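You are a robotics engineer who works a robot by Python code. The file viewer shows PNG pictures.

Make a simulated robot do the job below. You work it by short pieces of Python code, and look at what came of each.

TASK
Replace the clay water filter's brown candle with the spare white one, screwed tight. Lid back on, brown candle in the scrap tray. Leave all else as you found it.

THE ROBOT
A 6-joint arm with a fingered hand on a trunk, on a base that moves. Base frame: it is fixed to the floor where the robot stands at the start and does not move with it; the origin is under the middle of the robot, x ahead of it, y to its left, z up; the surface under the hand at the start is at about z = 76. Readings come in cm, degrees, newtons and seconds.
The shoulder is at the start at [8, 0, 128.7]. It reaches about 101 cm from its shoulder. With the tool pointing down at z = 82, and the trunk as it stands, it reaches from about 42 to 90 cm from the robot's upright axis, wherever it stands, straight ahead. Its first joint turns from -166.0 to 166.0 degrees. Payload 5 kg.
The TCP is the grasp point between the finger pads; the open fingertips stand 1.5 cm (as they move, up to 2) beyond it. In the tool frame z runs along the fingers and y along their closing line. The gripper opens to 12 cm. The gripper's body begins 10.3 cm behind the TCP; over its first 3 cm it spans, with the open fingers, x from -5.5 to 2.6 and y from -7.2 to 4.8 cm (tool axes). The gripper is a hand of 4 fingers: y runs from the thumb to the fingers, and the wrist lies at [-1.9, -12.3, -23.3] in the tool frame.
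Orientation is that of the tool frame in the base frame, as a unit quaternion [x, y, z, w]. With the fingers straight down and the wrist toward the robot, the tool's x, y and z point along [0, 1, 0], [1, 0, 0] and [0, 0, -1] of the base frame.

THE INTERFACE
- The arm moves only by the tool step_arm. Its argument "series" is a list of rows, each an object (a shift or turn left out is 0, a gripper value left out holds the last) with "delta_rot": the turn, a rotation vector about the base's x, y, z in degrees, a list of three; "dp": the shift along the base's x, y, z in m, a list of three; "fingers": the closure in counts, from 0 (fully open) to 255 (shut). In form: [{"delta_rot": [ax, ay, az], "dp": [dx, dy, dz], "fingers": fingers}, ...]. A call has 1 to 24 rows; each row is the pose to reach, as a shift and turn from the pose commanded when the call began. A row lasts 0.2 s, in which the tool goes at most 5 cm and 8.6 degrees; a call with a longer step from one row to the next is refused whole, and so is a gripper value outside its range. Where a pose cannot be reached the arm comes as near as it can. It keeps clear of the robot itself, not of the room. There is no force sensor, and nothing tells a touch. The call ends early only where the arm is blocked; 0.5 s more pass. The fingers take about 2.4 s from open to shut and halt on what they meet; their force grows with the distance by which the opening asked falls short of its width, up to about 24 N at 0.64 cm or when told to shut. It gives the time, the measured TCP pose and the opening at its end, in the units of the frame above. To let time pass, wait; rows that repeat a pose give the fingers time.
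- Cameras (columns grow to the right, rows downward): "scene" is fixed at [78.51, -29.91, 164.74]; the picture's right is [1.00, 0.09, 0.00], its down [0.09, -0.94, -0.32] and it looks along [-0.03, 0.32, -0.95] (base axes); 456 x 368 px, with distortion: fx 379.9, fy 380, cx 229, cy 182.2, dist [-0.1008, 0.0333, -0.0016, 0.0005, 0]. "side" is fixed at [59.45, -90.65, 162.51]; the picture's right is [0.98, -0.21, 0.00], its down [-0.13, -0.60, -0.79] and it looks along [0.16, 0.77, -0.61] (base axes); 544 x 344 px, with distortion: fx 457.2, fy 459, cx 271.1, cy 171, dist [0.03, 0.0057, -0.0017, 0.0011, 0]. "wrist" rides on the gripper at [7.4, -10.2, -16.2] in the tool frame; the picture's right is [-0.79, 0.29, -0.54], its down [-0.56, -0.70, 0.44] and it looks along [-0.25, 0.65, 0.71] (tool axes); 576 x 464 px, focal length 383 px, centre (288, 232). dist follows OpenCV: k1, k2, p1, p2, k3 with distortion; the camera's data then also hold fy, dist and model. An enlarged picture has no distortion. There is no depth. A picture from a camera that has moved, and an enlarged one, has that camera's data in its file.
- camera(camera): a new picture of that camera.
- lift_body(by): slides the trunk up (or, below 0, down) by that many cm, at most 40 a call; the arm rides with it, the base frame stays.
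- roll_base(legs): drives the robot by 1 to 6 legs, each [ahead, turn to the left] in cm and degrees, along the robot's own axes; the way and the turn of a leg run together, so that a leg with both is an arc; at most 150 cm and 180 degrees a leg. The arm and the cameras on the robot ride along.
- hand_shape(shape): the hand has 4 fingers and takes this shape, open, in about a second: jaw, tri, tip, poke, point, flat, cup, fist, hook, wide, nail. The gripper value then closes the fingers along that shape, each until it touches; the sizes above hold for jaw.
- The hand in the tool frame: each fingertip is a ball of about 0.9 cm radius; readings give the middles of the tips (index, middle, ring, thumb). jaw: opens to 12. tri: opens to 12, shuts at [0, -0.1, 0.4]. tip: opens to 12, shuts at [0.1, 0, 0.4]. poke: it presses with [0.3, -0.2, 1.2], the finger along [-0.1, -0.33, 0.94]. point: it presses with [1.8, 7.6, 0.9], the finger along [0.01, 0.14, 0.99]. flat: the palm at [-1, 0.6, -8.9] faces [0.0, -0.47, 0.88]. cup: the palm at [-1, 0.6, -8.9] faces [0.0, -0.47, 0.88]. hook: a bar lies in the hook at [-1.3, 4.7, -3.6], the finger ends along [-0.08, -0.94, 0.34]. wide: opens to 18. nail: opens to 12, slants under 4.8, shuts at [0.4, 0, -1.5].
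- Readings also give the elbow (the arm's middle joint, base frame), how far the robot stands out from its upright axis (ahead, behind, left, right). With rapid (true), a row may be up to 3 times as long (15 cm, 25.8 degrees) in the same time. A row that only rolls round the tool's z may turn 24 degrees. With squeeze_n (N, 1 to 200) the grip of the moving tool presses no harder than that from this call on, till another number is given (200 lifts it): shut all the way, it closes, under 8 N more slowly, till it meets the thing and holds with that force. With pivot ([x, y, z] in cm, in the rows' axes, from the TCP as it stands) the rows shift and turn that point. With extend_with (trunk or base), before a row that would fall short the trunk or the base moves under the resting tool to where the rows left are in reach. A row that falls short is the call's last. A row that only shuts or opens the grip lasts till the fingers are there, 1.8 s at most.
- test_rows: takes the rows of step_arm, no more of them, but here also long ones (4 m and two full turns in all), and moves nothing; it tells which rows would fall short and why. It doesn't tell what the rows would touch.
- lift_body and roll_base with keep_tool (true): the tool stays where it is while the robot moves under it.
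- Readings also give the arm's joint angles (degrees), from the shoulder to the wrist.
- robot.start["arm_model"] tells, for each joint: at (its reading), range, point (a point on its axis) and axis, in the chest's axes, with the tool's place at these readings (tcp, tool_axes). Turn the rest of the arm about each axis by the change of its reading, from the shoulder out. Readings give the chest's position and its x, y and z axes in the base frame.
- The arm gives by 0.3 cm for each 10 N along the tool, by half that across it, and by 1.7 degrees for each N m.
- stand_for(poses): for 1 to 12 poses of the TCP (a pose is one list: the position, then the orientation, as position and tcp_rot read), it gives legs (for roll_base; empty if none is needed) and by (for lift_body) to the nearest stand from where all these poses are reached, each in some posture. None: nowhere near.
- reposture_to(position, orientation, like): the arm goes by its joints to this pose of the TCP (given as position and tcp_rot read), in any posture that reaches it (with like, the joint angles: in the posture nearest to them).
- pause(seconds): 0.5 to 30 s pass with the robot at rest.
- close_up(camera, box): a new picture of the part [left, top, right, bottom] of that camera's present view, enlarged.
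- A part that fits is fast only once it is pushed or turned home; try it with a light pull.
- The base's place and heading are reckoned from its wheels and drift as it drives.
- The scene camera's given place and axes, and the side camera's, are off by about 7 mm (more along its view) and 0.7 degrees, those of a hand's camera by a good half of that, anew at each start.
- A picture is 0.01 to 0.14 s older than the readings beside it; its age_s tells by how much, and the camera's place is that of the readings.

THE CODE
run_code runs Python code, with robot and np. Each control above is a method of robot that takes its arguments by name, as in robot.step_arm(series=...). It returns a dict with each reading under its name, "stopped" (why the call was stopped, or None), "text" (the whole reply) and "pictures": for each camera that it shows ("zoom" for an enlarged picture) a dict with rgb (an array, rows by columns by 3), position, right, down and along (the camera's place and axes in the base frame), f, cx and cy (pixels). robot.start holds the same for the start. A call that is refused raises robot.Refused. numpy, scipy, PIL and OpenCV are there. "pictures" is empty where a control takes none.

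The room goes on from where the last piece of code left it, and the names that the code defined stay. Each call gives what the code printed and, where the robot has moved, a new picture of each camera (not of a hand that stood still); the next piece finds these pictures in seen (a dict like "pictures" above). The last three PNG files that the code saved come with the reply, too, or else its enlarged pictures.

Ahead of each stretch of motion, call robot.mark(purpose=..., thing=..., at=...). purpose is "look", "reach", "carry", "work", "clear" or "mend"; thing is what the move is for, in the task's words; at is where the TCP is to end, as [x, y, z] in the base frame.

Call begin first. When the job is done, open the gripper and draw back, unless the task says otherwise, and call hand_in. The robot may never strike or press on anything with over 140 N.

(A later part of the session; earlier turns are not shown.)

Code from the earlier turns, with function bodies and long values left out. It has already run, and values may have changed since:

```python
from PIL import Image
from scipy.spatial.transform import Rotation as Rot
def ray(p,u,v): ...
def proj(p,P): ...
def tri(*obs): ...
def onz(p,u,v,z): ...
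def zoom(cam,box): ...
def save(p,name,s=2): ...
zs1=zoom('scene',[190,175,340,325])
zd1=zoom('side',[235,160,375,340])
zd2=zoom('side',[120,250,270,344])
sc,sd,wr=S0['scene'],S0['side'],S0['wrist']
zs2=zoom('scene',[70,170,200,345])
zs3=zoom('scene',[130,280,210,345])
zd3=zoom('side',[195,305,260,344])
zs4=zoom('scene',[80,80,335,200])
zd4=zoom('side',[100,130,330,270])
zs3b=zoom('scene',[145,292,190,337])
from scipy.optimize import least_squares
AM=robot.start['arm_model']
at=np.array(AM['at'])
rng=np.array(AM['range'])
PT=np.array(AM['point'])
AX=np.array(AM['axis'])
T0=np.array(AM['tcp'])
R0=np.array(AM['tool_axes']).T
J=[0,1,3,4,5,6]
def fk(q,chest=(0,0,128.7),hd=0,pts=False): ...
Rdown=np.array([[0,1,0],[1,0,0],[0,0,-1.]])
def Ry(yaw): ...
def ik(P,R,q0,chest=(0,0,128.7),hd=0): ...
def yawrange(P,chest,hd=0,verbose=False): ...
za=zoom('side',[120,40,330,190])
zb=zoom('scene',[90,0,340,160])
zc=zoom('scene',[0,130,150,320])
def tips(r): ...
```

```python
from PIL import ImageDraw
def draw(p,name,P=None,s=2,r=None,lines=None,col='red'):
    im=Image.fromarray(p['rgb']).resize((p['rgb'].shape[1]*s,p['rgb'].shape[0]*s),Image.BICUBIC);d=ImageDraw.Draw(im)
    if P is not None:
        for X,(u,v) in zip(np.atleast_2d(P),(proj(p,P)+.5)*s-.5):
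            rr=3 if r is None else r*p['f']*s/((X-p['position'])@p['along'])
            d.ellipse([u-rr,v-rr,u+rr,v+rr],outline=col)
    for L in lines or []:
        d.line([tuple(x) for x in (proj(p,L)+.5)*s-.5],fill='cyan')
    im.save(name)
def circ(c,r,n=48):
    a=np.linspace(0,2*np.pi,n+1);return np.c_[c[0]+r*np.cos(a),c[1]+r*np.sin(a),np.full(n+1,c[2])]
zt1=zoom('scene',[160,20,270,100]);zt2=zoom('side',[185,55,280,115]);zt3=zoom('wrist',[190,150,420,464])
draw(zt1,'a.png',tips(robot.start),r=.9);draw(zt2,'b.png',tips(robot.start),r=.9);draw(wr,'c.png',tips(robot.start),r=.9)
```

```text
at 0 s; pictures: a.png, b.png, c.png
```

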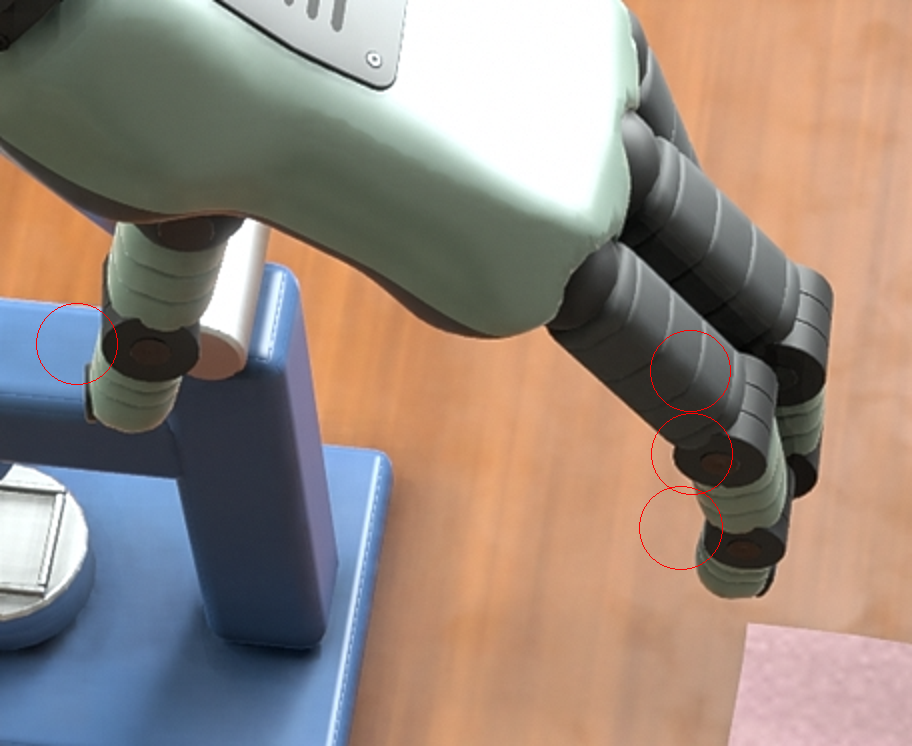

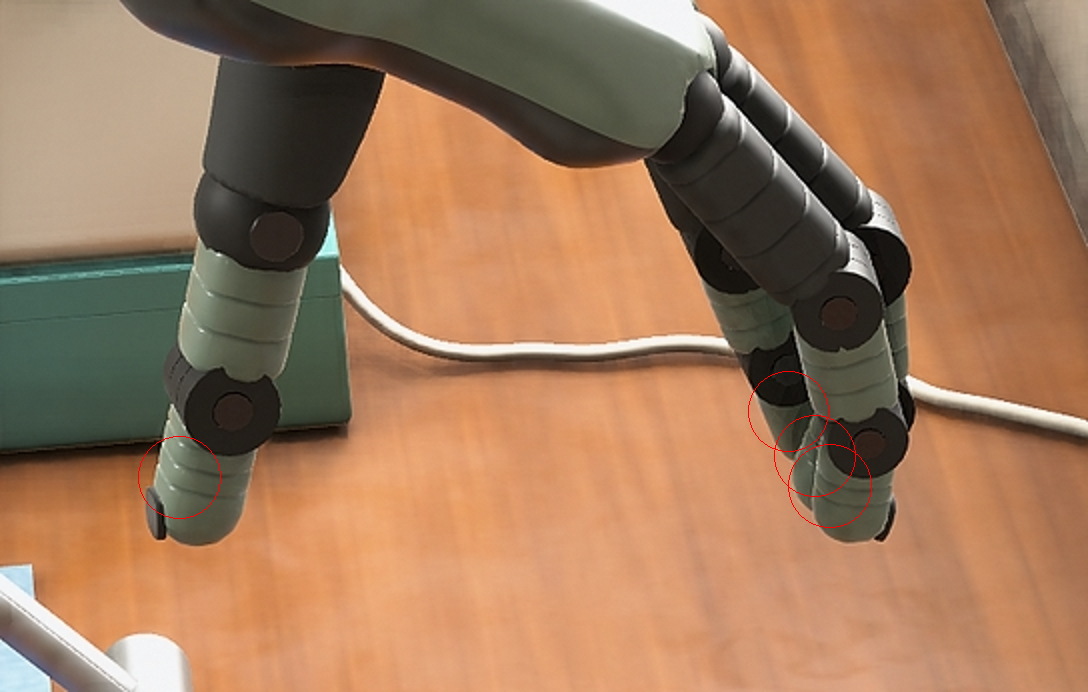

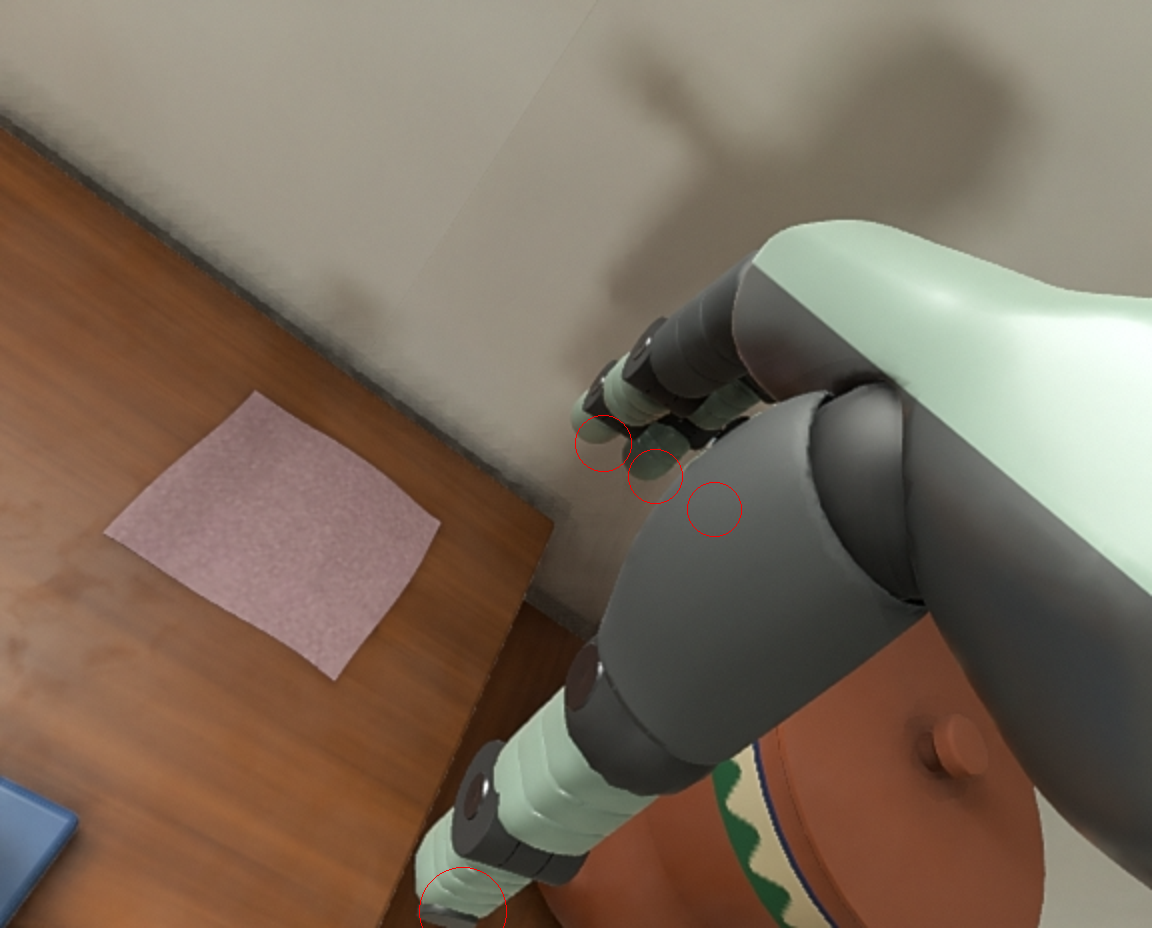

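```python
CORR={'scene':np.zeros(6),'side':np.zeros(6),'wrist':np.zeros(6)}
def camname(p):
    if np.allclose(p['position'],sc['position'],atol=.02): return 'scene'
    if np.allclose(p['position'],sd['position'],atol=.02): return 'side'
    return 'wrist'
def C(p,corr=None):
    c=(corr or CORR)[camname(p)]
    B=np.c_[p['right'],p['down'],p['along']]
    B2=B@Rot.from_rotvec(np.radians(c[3:])).as_matrix()
    q=dict(p);q['position']=np.array(p['position'])+B@c[:3];q['right'],q['down'],q['along']=B2.T
    return q
def h(u,v,s=2): return ((u+.5)/s-.5,(v+.5)/s-.5)
tp=tips(robot.start)
KNOWN=[(zt1,h(133,391),tp[3],.1),(zt1,h(735,558),tp[2],.1),(zt2,h(197,503),tp[3],.1),(zt2,h(855,501),tp[2],.1),
       (wr,h(597,416),tp[0],.12),(wr,h(650,452),tp[1],.12),(wr,h(458,884),tp[3],.12)]
PTS={'c1':([(wr,h(255,391)),(zs4,h(787,224)),(zd4,h(917,133))],'T'),
 'c2':([(wr,h(104,533)),(zs4,h(611,198)),(zd4,h(718,147))],'T'),
 'c3':([(wr,h(335,680)),(zs4,h(583,380))],'T'),
 'c4':([(wr,h(440,523)),(zs4,h(767,409))],'T'),
 'tc':([(wr,h(553,523)),(zs4,h(850,530))],'T'),
 'tn':([(zs4,h(28,436)),(zd4,h(71,478))],'T'),
 'knob':([(wr,h(964,746)),(zs1,h(446,311)),(zd1,h(543,117))],None),
 'tap':([(zs1,h(376,680)),(zd1,h(573,606))],None),
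 'lc':([(zs2,h(346,44)),(zd2,h(81,97))],'L'),
 'S':([(zs2,h(381,305)),(zd2,h(238,443))],None),
 'cand':([(zs3b,h(360,381)),(zd3,h(531,437))],None),
 'pl':([(zs4,h(250,51)),(za,h(276,391))],None),
 'b1':([(zs4,h(121,355)),(zd4,h(180,374))],None),
 'b3':([(zs4,h(240,368)),(zd4,h(335,356))],None),
}
def bundle(verbose=True):
    names=list(PTS);X0=[tri(*[(C(p),*uv) for p,uv in PTS[n][0]])[0] for n in names]
    def unpack(x): return {'scene':x[:6],'side':x[6:12],'wrist':x[12:18]},x[18],x[19:].reshape(-1,3)
    def err(p,uv,X,corr):
        o,d=ray(C(p,corr),*uv);w=X-o;e=w-d*(w@d);return e
    def f(x):
        corr,zT,X=unpack(x);r=[]
        for k in corr:
            s=.55 if k=='wrist' else 1
            r+=list(corr[k][:3]/(np.array([.6,.6,.9])*s))+list(corr[k][3:]/(.6*s))
        r.append((zT-76)/.5)
        for p,uv,P,sg in KNOWN: r+=list(err(p,uv,P,corr)/sg)
        for n,P in zip(names,X):
            for p,uv in PTS[n][0]: r+=list(err(p,uv,P,corr)/.12)
            if PTS[n][1]=='T': r.append((P[2]-zT)/.15)
        return np.array(r)
    s=least_squares(f,np.r_[CORR['scene'],CORR['side'],CORR['wrist'],76,np.ravel(X0)])
    corr,zT,X=unpack(s.x);CORR.update(corr)
    if verbose:
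        print({k:v.round(2) for k,v in corr.items()},zT,s.cost)
        for n,P in zip(names,X): print(n,P.round(2),[round(np.linalg.norm(err(p,uv,P,corr)),2) for p,uv in PTS[n][0]])
        print([round(np.linalg.norm(err(p,uv,P,corr)),2) for p,uv,P,sg in KNOWN])
    return dict(zip(names,X))
XP=bundle()
def fitc(pts):
    pts=np.array(pts)[:,:2];A=np.c_[2*pts,np.ones(len(pts))];s=np.linalg.lstsq(A,(pts**2).sum(1),rcond=None)[0]
    return s[:2].round(2),round(np.sqrt(s[2]+s[0]**2+s[1]**2),2)
for z in (94,94.5,95,95.5):
    print(z,fitc([onz(C(zs1),*h(u,v),z) for u,v in [(144,340),(440,43),(739,330),(440,638),(230,127),(660,146),(636,573),(205,517)]]),
      fitc([onz(C(zd1),*h(u,v),z) for u,v in [(345,165),(540,39),(548,302),(400,255),(700,255),(420,66),(680,77)]]))
zk=zoom('side',[288,180,322,210]);save(zk,'a.png')
zk2=zoom('wrist',[430,335,530,415]);save(zk2,'b.png')
```

```text
{'scene': array([-0.38, -0.65, -0.31,  0.06, -0.76,  0.38]), 'side': array([ 0.1 , -0.08,  0.86,  0.21, -0.34,  0.22]), 'wrist': array([ 0.09,  0.49, -0.12, -0.65,  0.21,  0.24])} 76.19229721393373 15.580501618847732
c1 [91.06 26.49 76.23] [np.float64(0.03), np.float64(0.06), np.float64(0.04)]
c2 [77.53 27.68 76.27] [np.float64(0.05), np.float64(0.05), np.float64(0.04)]
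c3 [76.57 12.17 76.25] [np.float64(0.06), np.float64(0.06)]
c4 [90.04 10.96 76.27] [np.float64(0.07), np.float64(0.07)]
tc [96.14  2.5  76.  ] [np.float64(0.16), np.float64(0.15)]
tn [36.6   4.46 76.14] [np.float64(0.08), np.float64(0.08)]
knob [ 82.18 -16.6   98.1 ] [np.float64(0.08), np.float64(0.1), np.float64(0.07)]
tap [ 81.51 -29.7   70.85] [np.float64(0.01), np.float64(0.01)]
lc [38.54  2.43 64.28] [np.float64(0.0), np.float64(0.0)]
S [ 44.45 -15.18  64.67] [np.float64(0.01), np.float64(0.01)]
cand [ 61.61 -31.98  75.73] [np.float64(0.0), np.float64(0.0)]
pl [53.14 26.46 92.59] [np.float64(0.01), np.float64(0.01)]
b1 [42.54 11.1  76.97] [np.float64(0.01), np.float64(0.01)]
b3 [51.5  10.75 77.01] [np.float64(0.02), np.float64(0.02)]
[np.float64(0.11), np.float64(0.12), np.float64(0.1), np.float64(0.09), np.float64(0.12), np.float64(0.03), np.float64(0.19)]
94 (array([ 82.22, -16.51]), np.float64(11.51)) (array([ 82.65, -15.47]), np.float64(11.5))
94.5 (array([ 82.2, -16.6]), np.float64(11.43)) (array([ 82.48, -16.01]), np.float64(11.42))
95 (array([ 82.17, -16.69]), np.float64(11.35)) (array([ 82.31, -16.56]), np.float64(11.33))
95.5 (array([ 82.14, -16.78]), np.float64(11.27)) (array([ 82.14, -17.11]), np.float64(11.25))
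at 0 s; pictures: a.png, b.png
```

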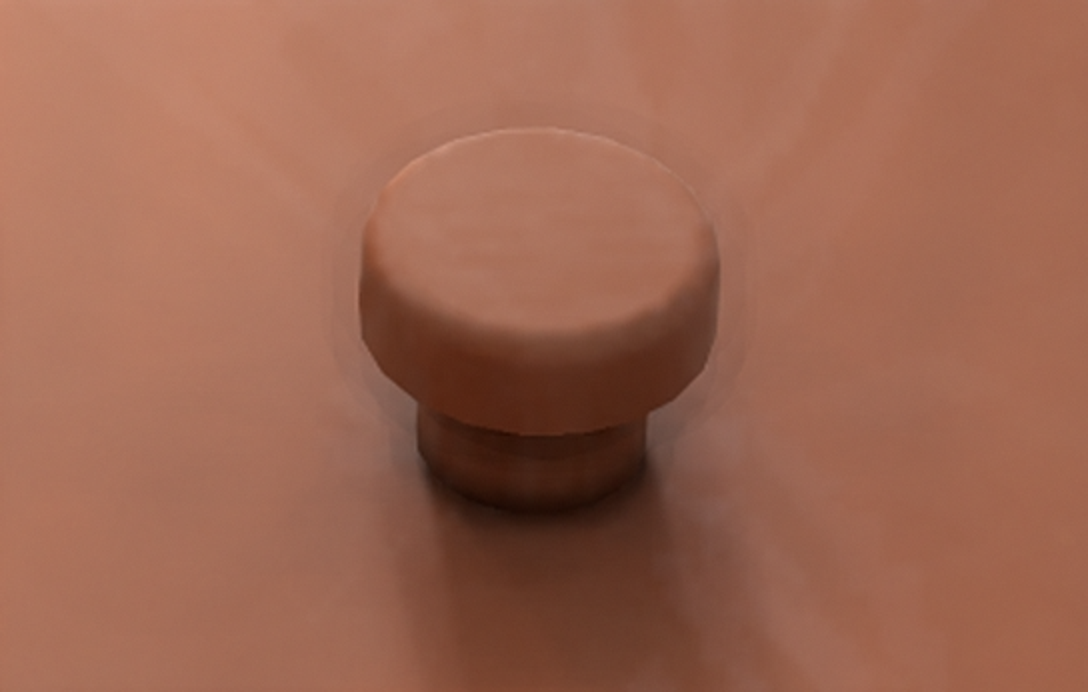

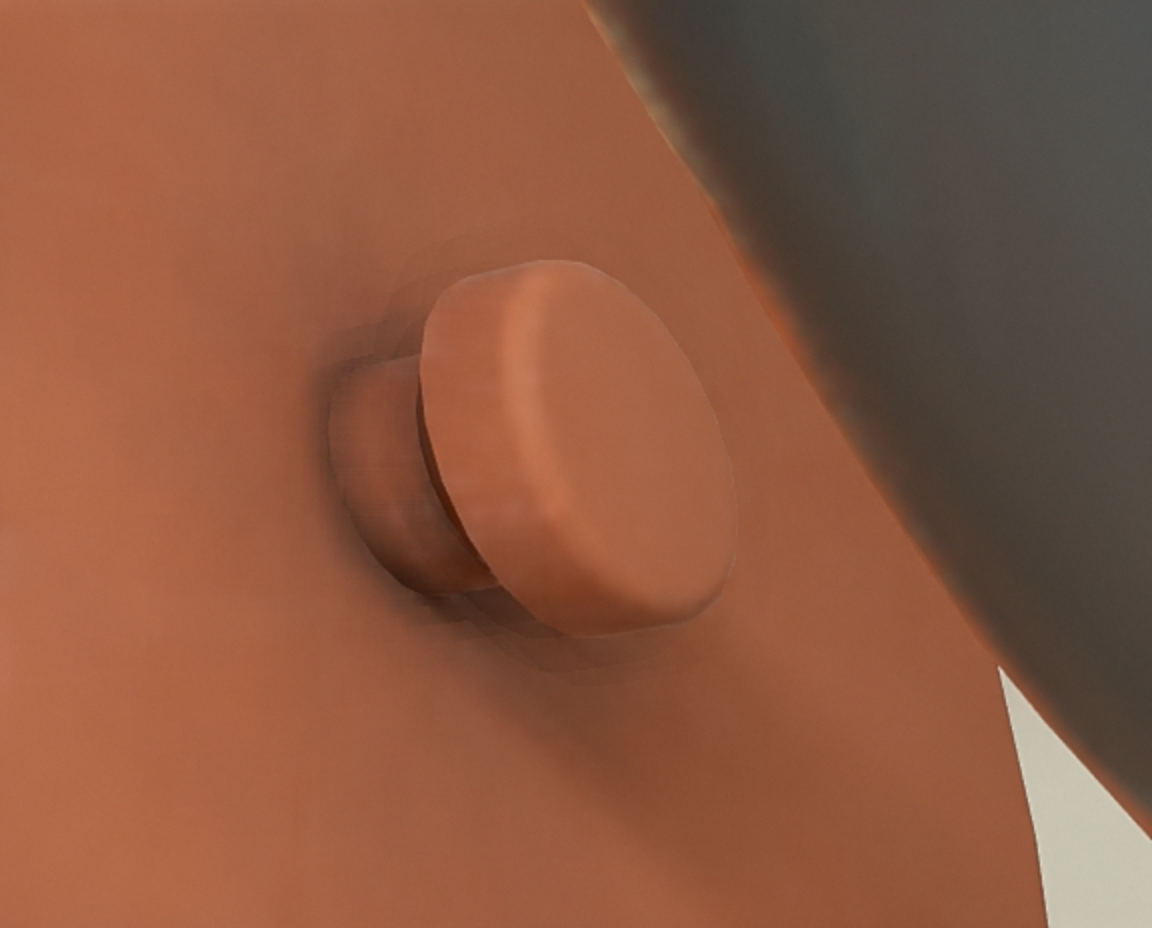

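```python
CMD={'p':np.array(robot.start['position'],float),'R':Rdown.copy(),'f':0}
LAST={'r':robot.start}
def yawof(R): 
    return np.degrees(np.arctan2(R[1,1],R[0,1]))
def show(r):
    LAST['r']=r
    R=Rot.from_quat(r['tcp_rot']).as_matrix()
    print('t',r['time_s'],'stop',r['stopped'],'pos',r['position'],'cmd',CMD['p'].round(2),'yaw',round(yawof(R),1),'rot err',np.degrees(Rot.from_matrix(R@CMD['R'].T).as_rotvec()).round(1),'gap',r['finger_gap'])
    print('   tips',r['fingertips'],'q',r['joint angles'],'elbow',r['elbow'],'chest',r['chest position'])
def mkrows(poses):
    rows=[]
    for P,R,f in poses:
        row={'dp':[float(x) for x in (np.array(P)-CMD['p'])/100],'delta_rot':[float(x) for x in np.degrees(Rot.from_matrix(R@CMD['R'].T).as_rotvec())]}
        if f is not None: row['fingers']=int(round(f))
        rows.append(row)
    return rows
def run(poses,**kw):
    r=None
    for i in range(0,len(poses),24):
        ch=poses[i:i+24]
        r=robot.step_arm(series=mkrows(ch),**kw)
        CMD['p']=np.array(ch[-1][0],float);CMD['R']=ch[-1][1]
        fs=[f for _,_,f in ch if f is not None]
        if fs: CMD['f']=fs[-1]
        show(r)
        if r['stopped']: print(r['text']);break
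    return r
def test(poses):
    print(robot.test_rows(series=mkrows(poses[:24]))['text'])
def path(wps,v=3.5,w=7.5,blend=3.0,f=None,fspan=(0,1),ease=True,start=None):
    """wps: list of (P,R). Rounded corners, eased ends."""
    K=[start or (CMD['p'],CMD['R'])]+[(np.array(P,float),R) for P,R in wps]
    L=[max(np.linalg.norm(b[0]-a[0])/v,np.degrees(Rot.from_matrix(b[1]@a[1].T).magnitude())/w,1e-6) for a,b in zip(K,K[1:])]
    T=np.r_[0,np.cumsum(L)]
    def lin(t):
        t=min(max(t,0),T[-1]);i=min(np.searchsorted(T,t,side='right')-1,len(L)-1);s=(t-T[i])/L[i]
        a,b=K[i],K[i+1]
        return a[0]+s*(b[0]-a[0]),(Rot.from_rotvec(s*Rot.from_matrix(b[1]@a[1].T).as_rotvec()).as_matrix()@a[1])
    def sm(t):
        hw=min(blend/v,t,T[-1]-t)
        if hw<1e-6: return lin(t)
        S=[lin(t+x) for x in np.linspace(-hw,hw,9)]
        return np.mean([s[0] for s in S],0),Rot.from_matrix([s[1] for s in S]).mean().as_matrix()
    n=max(1,int(np.ceil(T[-1]+(1.2 if ease else 0))))
    wts=np.ones(n)
    if ease and n>=3: wts[0]=.5;wts[-1]=.35
    if ease and n>=6: wts[-2]=.8
    ts=np.cumsum(wts)/wts.sum()*T[-1]
    out=[]
    for i,t in enumerate(ts):
        P,R=sm(t);ff=None
        if f is not None:
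            s=np.clip(((i+1)/n-fspan[0])/(fspan[1]-fspan[0]),0,1);ff=CMD['f']+(f-CMD['f'])*s
        out.append((P,R,ff))
    return out
def grip(f,n=1,**kw): return run([(CMD['p'],CMD['R'],f)]*n,**kw)
KN=np.array([82.18,-16.62])
robot.mark(purpose='reach',thing='lid',at=[82.2,-16.6,97.1])
r=robot.hand_shape(shape='tri');show(r)
ps=path([([KN[0],KN[1],103.5],Ry(0))],f=110)
test(ps)
r=run(ps)
```

```text
t 0.9 stop None pos [70.33, 13.0, 107.2] cmd [ 70.34  13.   107.19] yaw 0.0 rot err [0.2 0.  0. ] gap 11.84
   tips [[1.11, 6.86, 0.45], [-1.07, 6.89, 0.46], [-3.31, -0.87, -6.36], [0.01, -7.04, 0.22]] q [-12.5, 45.0, 0.0, 106.4, -8.3, -114.8, 6.6] elbow [38.59, 6.77, 102.69] chest [0.06, 0.15, 128.79]
every row is in reach
fingertips at the last pose, as now bent (base frame): [[88.9, -15.5, 103.2], [89.0, -17.7, 103.1], [81.2, -19.9, 109.9], [75.1, -16.6, 103.4]]
t 3.6 stop None pos [82.02, -16.36, 103.51] cmd [ 82.18 -16.62 103.5 ] yaw 0.0 rot err [0.2 0.1 0. ] gap 7.09
   tips [[1.08, 4.35, 0.54], [-1.14, 4.32, 0.46], [-3.32, -0.77, -6.57], [0.01, -4.47, 0.37]] q [16.6, 55.1, 0.0, 73.9, 10.0, -93.2, -12.8] elbow [42.16, -10.27, 108.88] chest [0.05, 0.13, 128.79]
at 4 s; pictures: scene, wrist, side
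```

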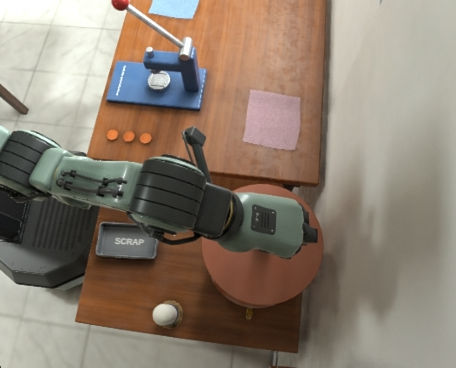

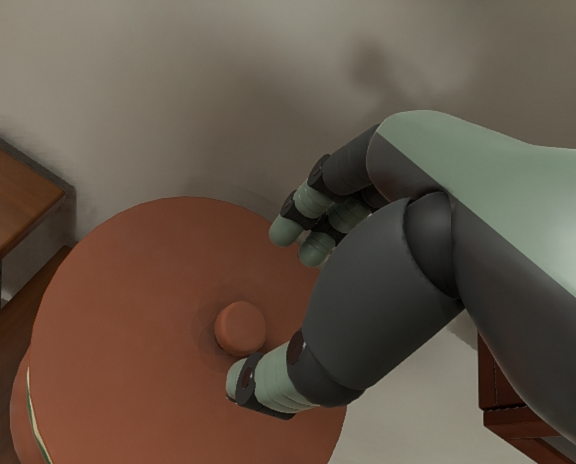

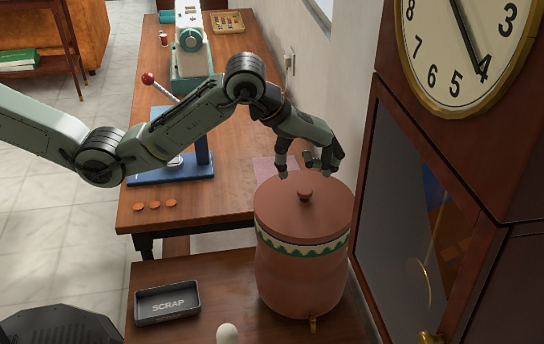

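```python
r1=LAST['r'];w1=seen['wrist']
zw1=zoom('wrist',[190,200,370,420]);zd5=zoom('side',[260,130,350,210])
L=[circ([*KN,98.1],1.5),circ([*KN,96.8],1.6),circ([*KN,95],1.05),circ([*KN,95],11.35)]
draw(C(zw1),'a.png',tips(r1),r=.9,lines=L);draw(C(zd5),'b.png',tips(r1),r=.9,lines=L);draw(C(w1),'c.png',tips(r1),r=.9,lines=L)
```

```text
at 4 s; pictures: a.png, b.png, c.png
```

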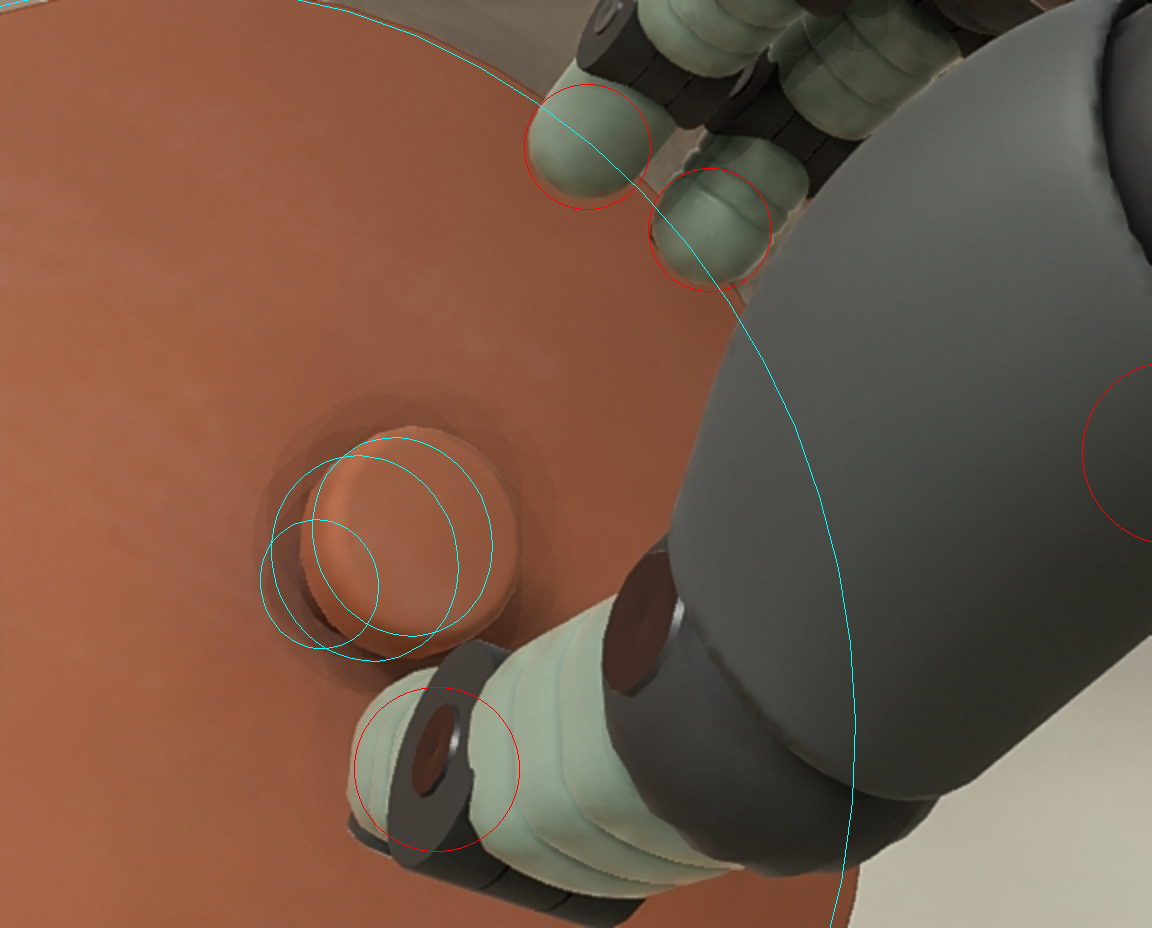

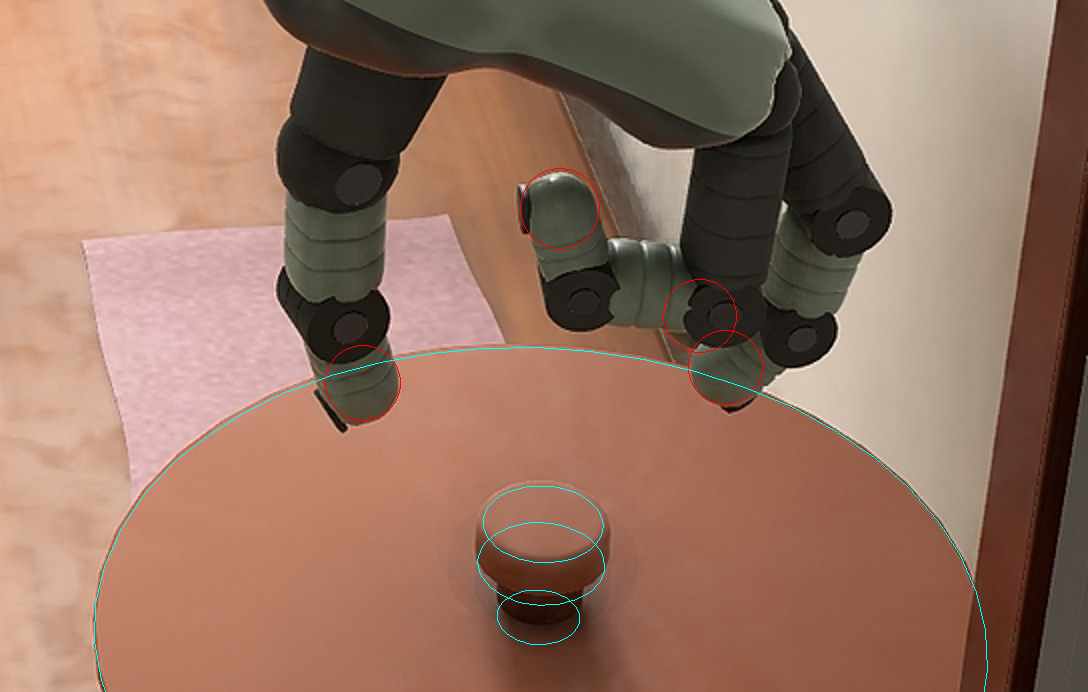

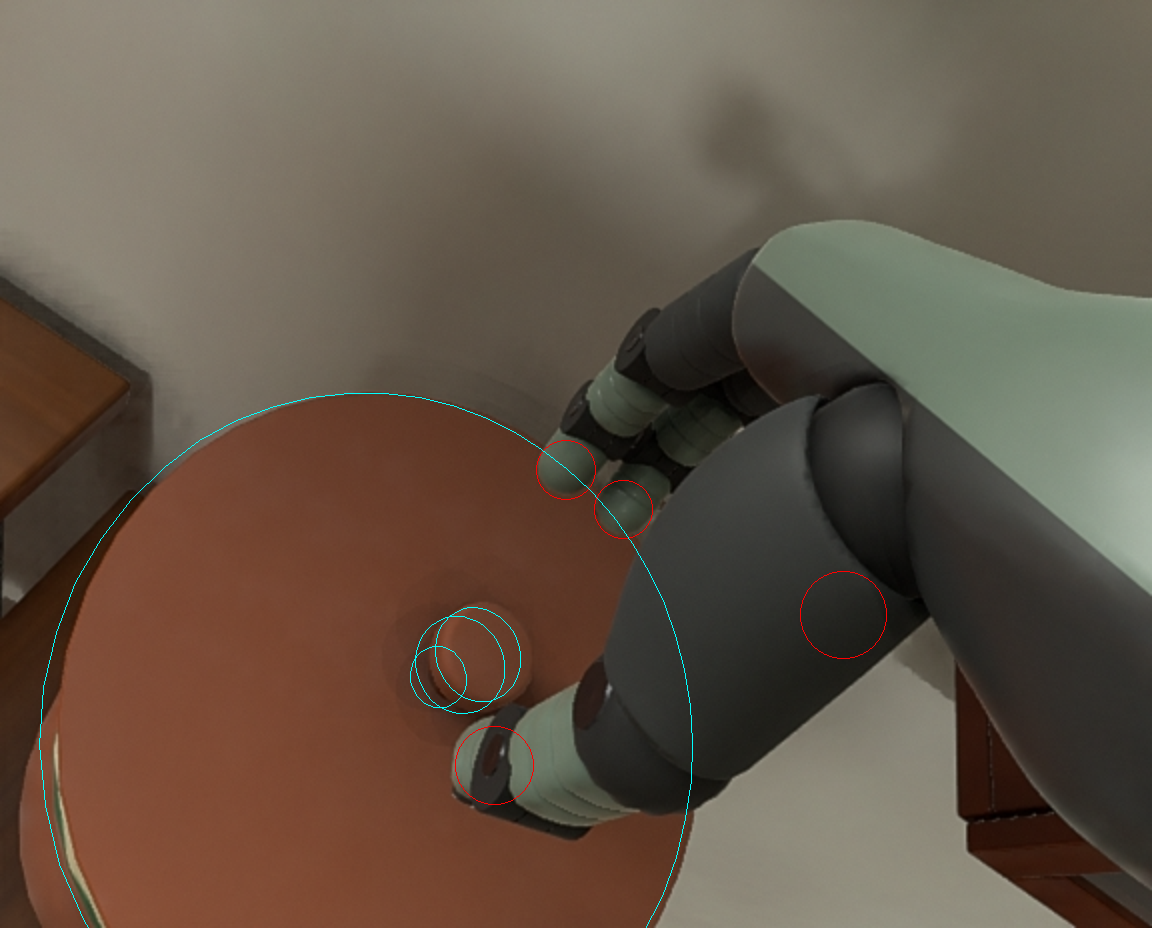

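```python
tp=tips(r1)
KNOWN+=[(zw1,h(590,138),tp[0],.1),(zw1,h(711,226),tp[1],.1),(zw1,h(430,760),tp[3],.15),
        (zd5,h(360,387),tp[3],.1),(zd5,h(727,370),tp[1],.1),(zd5,h(560,210),tp[2],.1)]
PTS['knob']=([(zk2,h(627,436)),(zs1,h(446,312)),(zk,h(540,230)),(zw1,h(425,532))],None)
PTS['tc'][0].append((w1,h(131,385)))
XP=bundle()
KN=XP['knob'][:2];zk_=XP['knob'][2]
L=[circ([*KN,zk_],1.5),circ([*KN,zk_-1.3],1.7),circ([*KN,zk_-2.6],1.05),circ([*KN,zk_-3.3],11.35)]
draw(C(zw1),'a.png',tips(r1),r=.9,lines=L);draw(C(zk),'b.png',lines=L);draw(C(w1),'c.png',tips(r1),r=.9,lines=L)
```

```text
{'scene': array([-0.48, -0.64, -0.51,  0.01, -0.68,  0.43]), 'side': array([ 0.02, -0.37,  0.72,  0.06, -0.29,  0.18]), 'wrist': array([ 0.1 ,  0.54, -0.26, -0.58,  0.16,  0.3 ])} 75.97918969161665 19.17072817493068
c1 [91.17 26.6  76.02] [np.float64(0.02), np.float64(0.03), np.float64(0.02)]
c2 [77.59 27.8  76.05] [np.float64(0.04), np.float64(0.02), np.float64(0.05)]
c3 [76.61 12.2  76.03] [np.float64(0.05), np.float64(0.06)]
c4 [90.15 10.98 76.06] [np.float64(0.07), np.float64(0.07)]
tc [96.3   2.4  75.76] [np.float64(0.22), np.float64(0.07), np.float64(0.14)]
tn [36.53  4.51 75.95] [np.float64(0.06), np.float64(0.06)]
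knob [ 82.18 -16.78  98.34] [np.float64(0.09), np.float64(0.1), np.float64(0.08), np.float64(0.03)]
tap [ 81.52 -29.86  70.97] [np.float64(0.02), np.float64(0.02)]
lc [38.51  2.4  64.15] [np.float64(0.01), np.float64(0.01)]
S [ 44.44 -15.26  64.63] [np.float64(0.01), np.float64(0.01)]
cand [ 61.6  -32.1   75.84] [np.float64(0.01), np.float64(0.01)]
pl [53.13 26.55 92.46] [np.float64(0.02), np.float64(0.02)]
b1 [42.51 11.1  76.86] [np.float64(0.01), np.float64(0.01)]
b3 [51.5  10.75 76.91] [np.float64(0.02), np.float64(0.02)]
[np.float64(0.11), np.float64(0.11), np.float64(0.11), np.float64(0.09), np.float64(0.11), np.float64(0.01), np.float64(0.28), np.float64(0.11), np.float64(0.03), np.float64(0.1), np.float64(0.09), np.float64(0.06), np.float64(0.04)]
at 4 s; pictures: a.png, b.png, c.png
```

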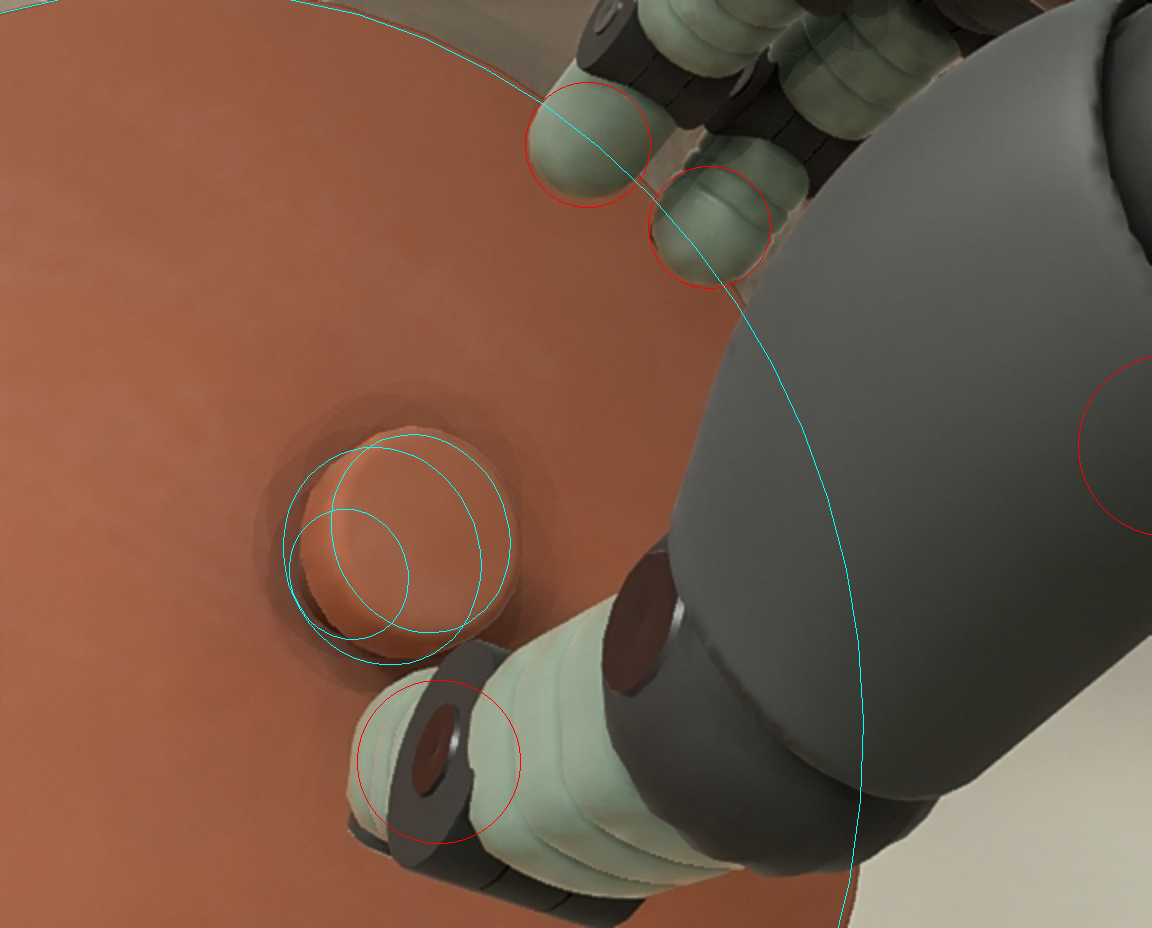

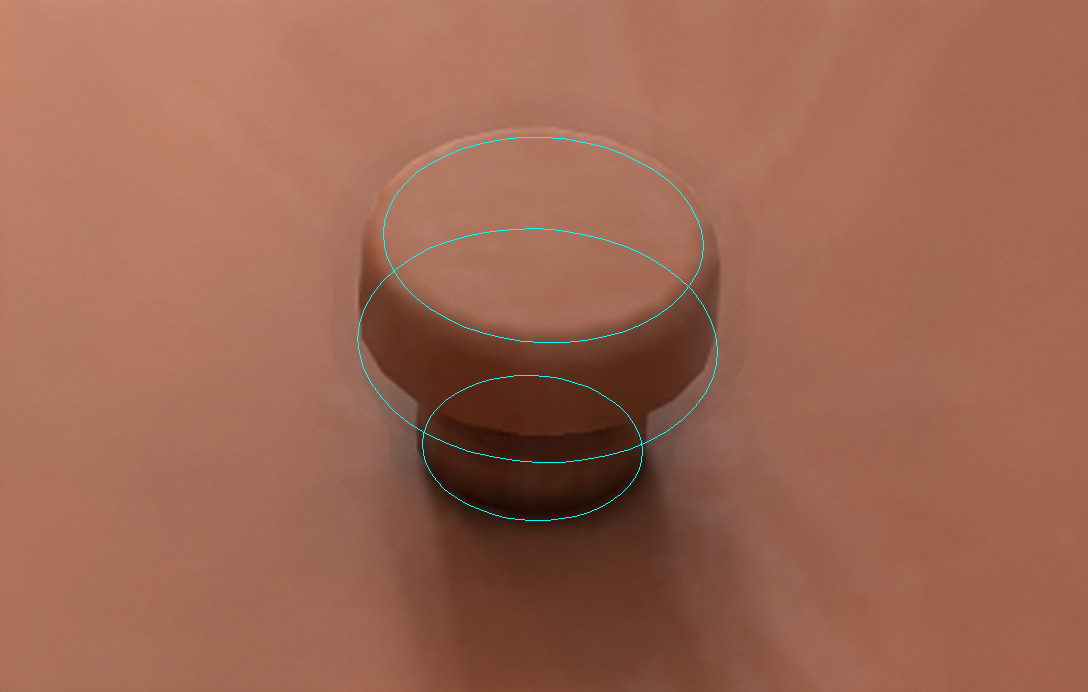

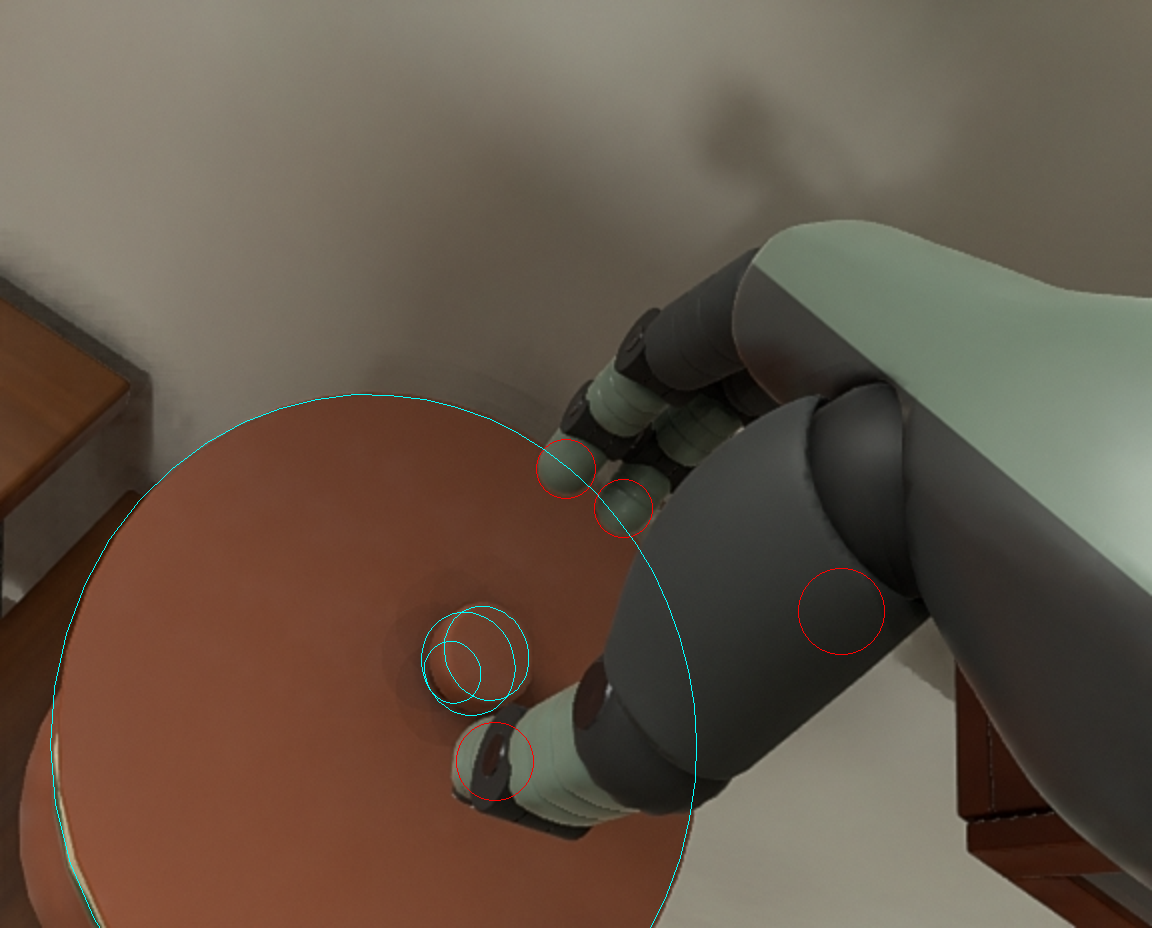

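```python
CMD['p']=np.array([82.04,-16.39,103.5])
KN=np.array([82.2,-16.8])
ps=path([([KN[0]-.05,KN[1],97.4],Ry(0))],v=2.0,f=140)
r=run(ps)
r=grip(255)
rg=r
zw=zoom('wrist',[190,200,370,420]);zd=zoom('side',[260,150,350,220])
draw(C(zw),'a.png',tips(r),r=.9);draw(C(zd),'b.png',tips(r),r=.9)
```

```text
t 5.1 stop None pos [82.19, -16.98, 97.56] cmd [ 82.15 -16.8   97.4 ] yaw 0.0 rot err [0.2 0.  0. ] gap 5.35
   tips [[1.11, 3.59, 0.51], [-1.2, 3.64, 0.49], [-3.28, -0.76, -6.48], [0.05, -3.75, 0.33]] q [17.0, 50.8, 0.0, 71.6, 10.2, -86.7, -14.3] elbow [40.5, -9.66, 105.94] chest [0.06, 0.13, 128.79]
t 6.8 stop None pos [82.2, -16.99, 97.49] cmd [ 82.15 -16.8   97.4 ] yaw 0.0 rot err [0.2 0.  0. ] gap 2.4
   tips [[1.09, 1.7, 0.54], [-1.2, 1.95, 0.41], [-3.32, -0.84, -6.8], [-0.04, -2.4, 0.32]] q [17.0, 50.7, 0.0, 71.7, 10.2, -86.7, -14.3] elbow [40.5, -9.66, 105.94] chest [0.05, 0.13, 128.78]
at 7 s; pictures: scene, wrist, side, a.png, b.png
```

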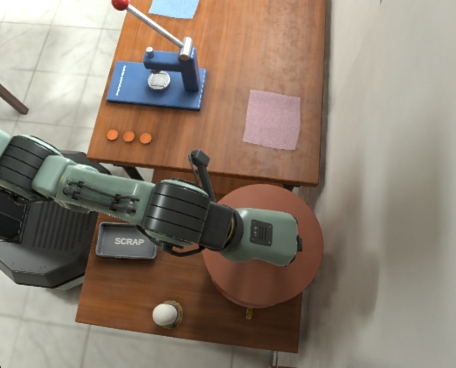

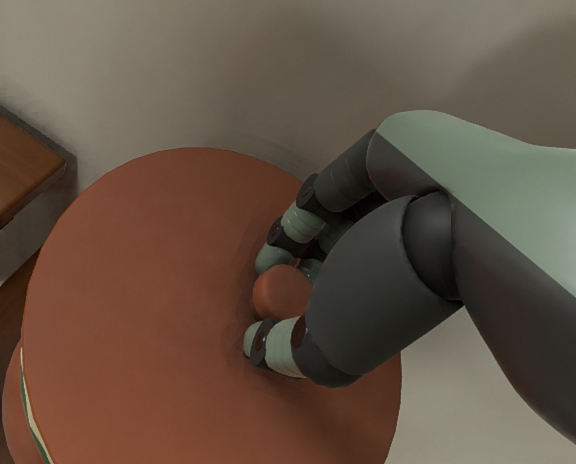

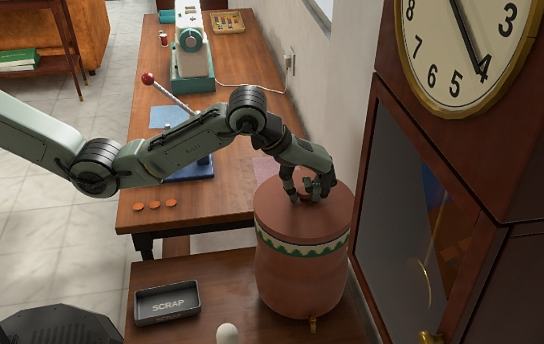

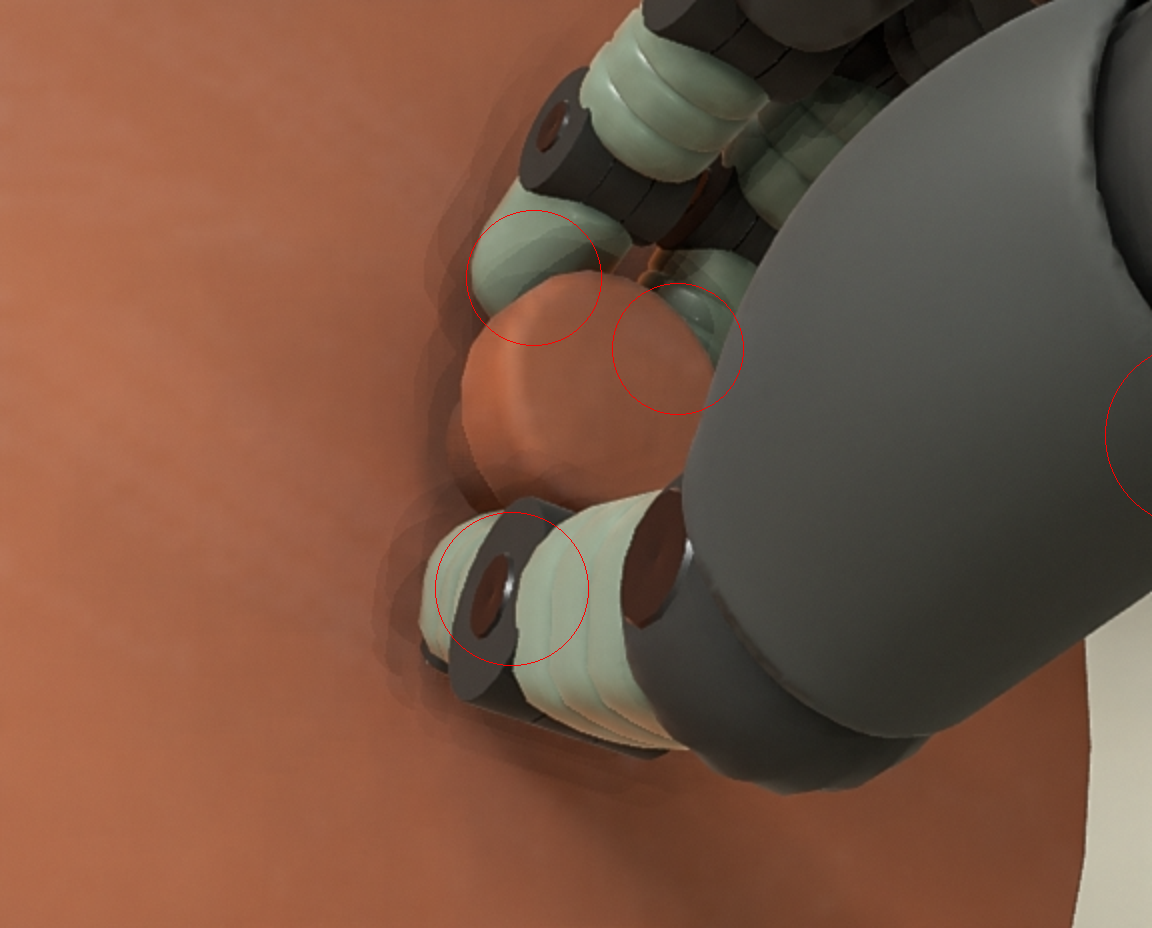

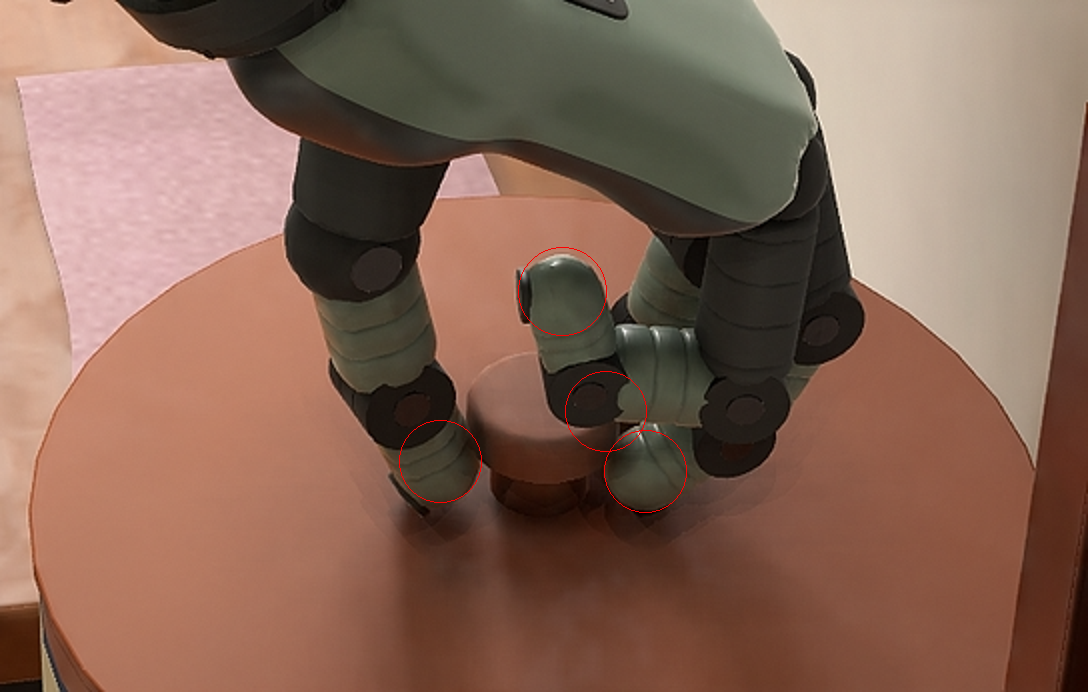

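```python
LIDPOSE=CMD['p'].copy()
robot.mark(purpose='carry',thing='lid',at=[81,17,80.4])
r=run(path([(LIDPOSE+[0,0,5],Ry(0))],v=1.6))
zd=zoom('side',[235,130,375,280]);save(zd,'a.png')
```

```text
t 8.8 stop None pos [82.17, -17.07, 102.41] cmd [ 82.15 -16.8  102.4 ] yaw 0.0 rot err [0.1 0.1 0. ] gap 2.13
   tips [[1.29, 1.79, 0.5], [-1.27, 1.76, 0.41], [-3.3, -0.6, -7.88], [-0.05, -2.14, 0.32]] q [17.0, 54.3, 0.0, 73.4, 10.1, -91.9, -13.4] elbow [42.08, -10.16, 108.13] chest [0.09, -0.09, 128.68]
at 9 s; pictures: scene, wrist, side, a.png
```

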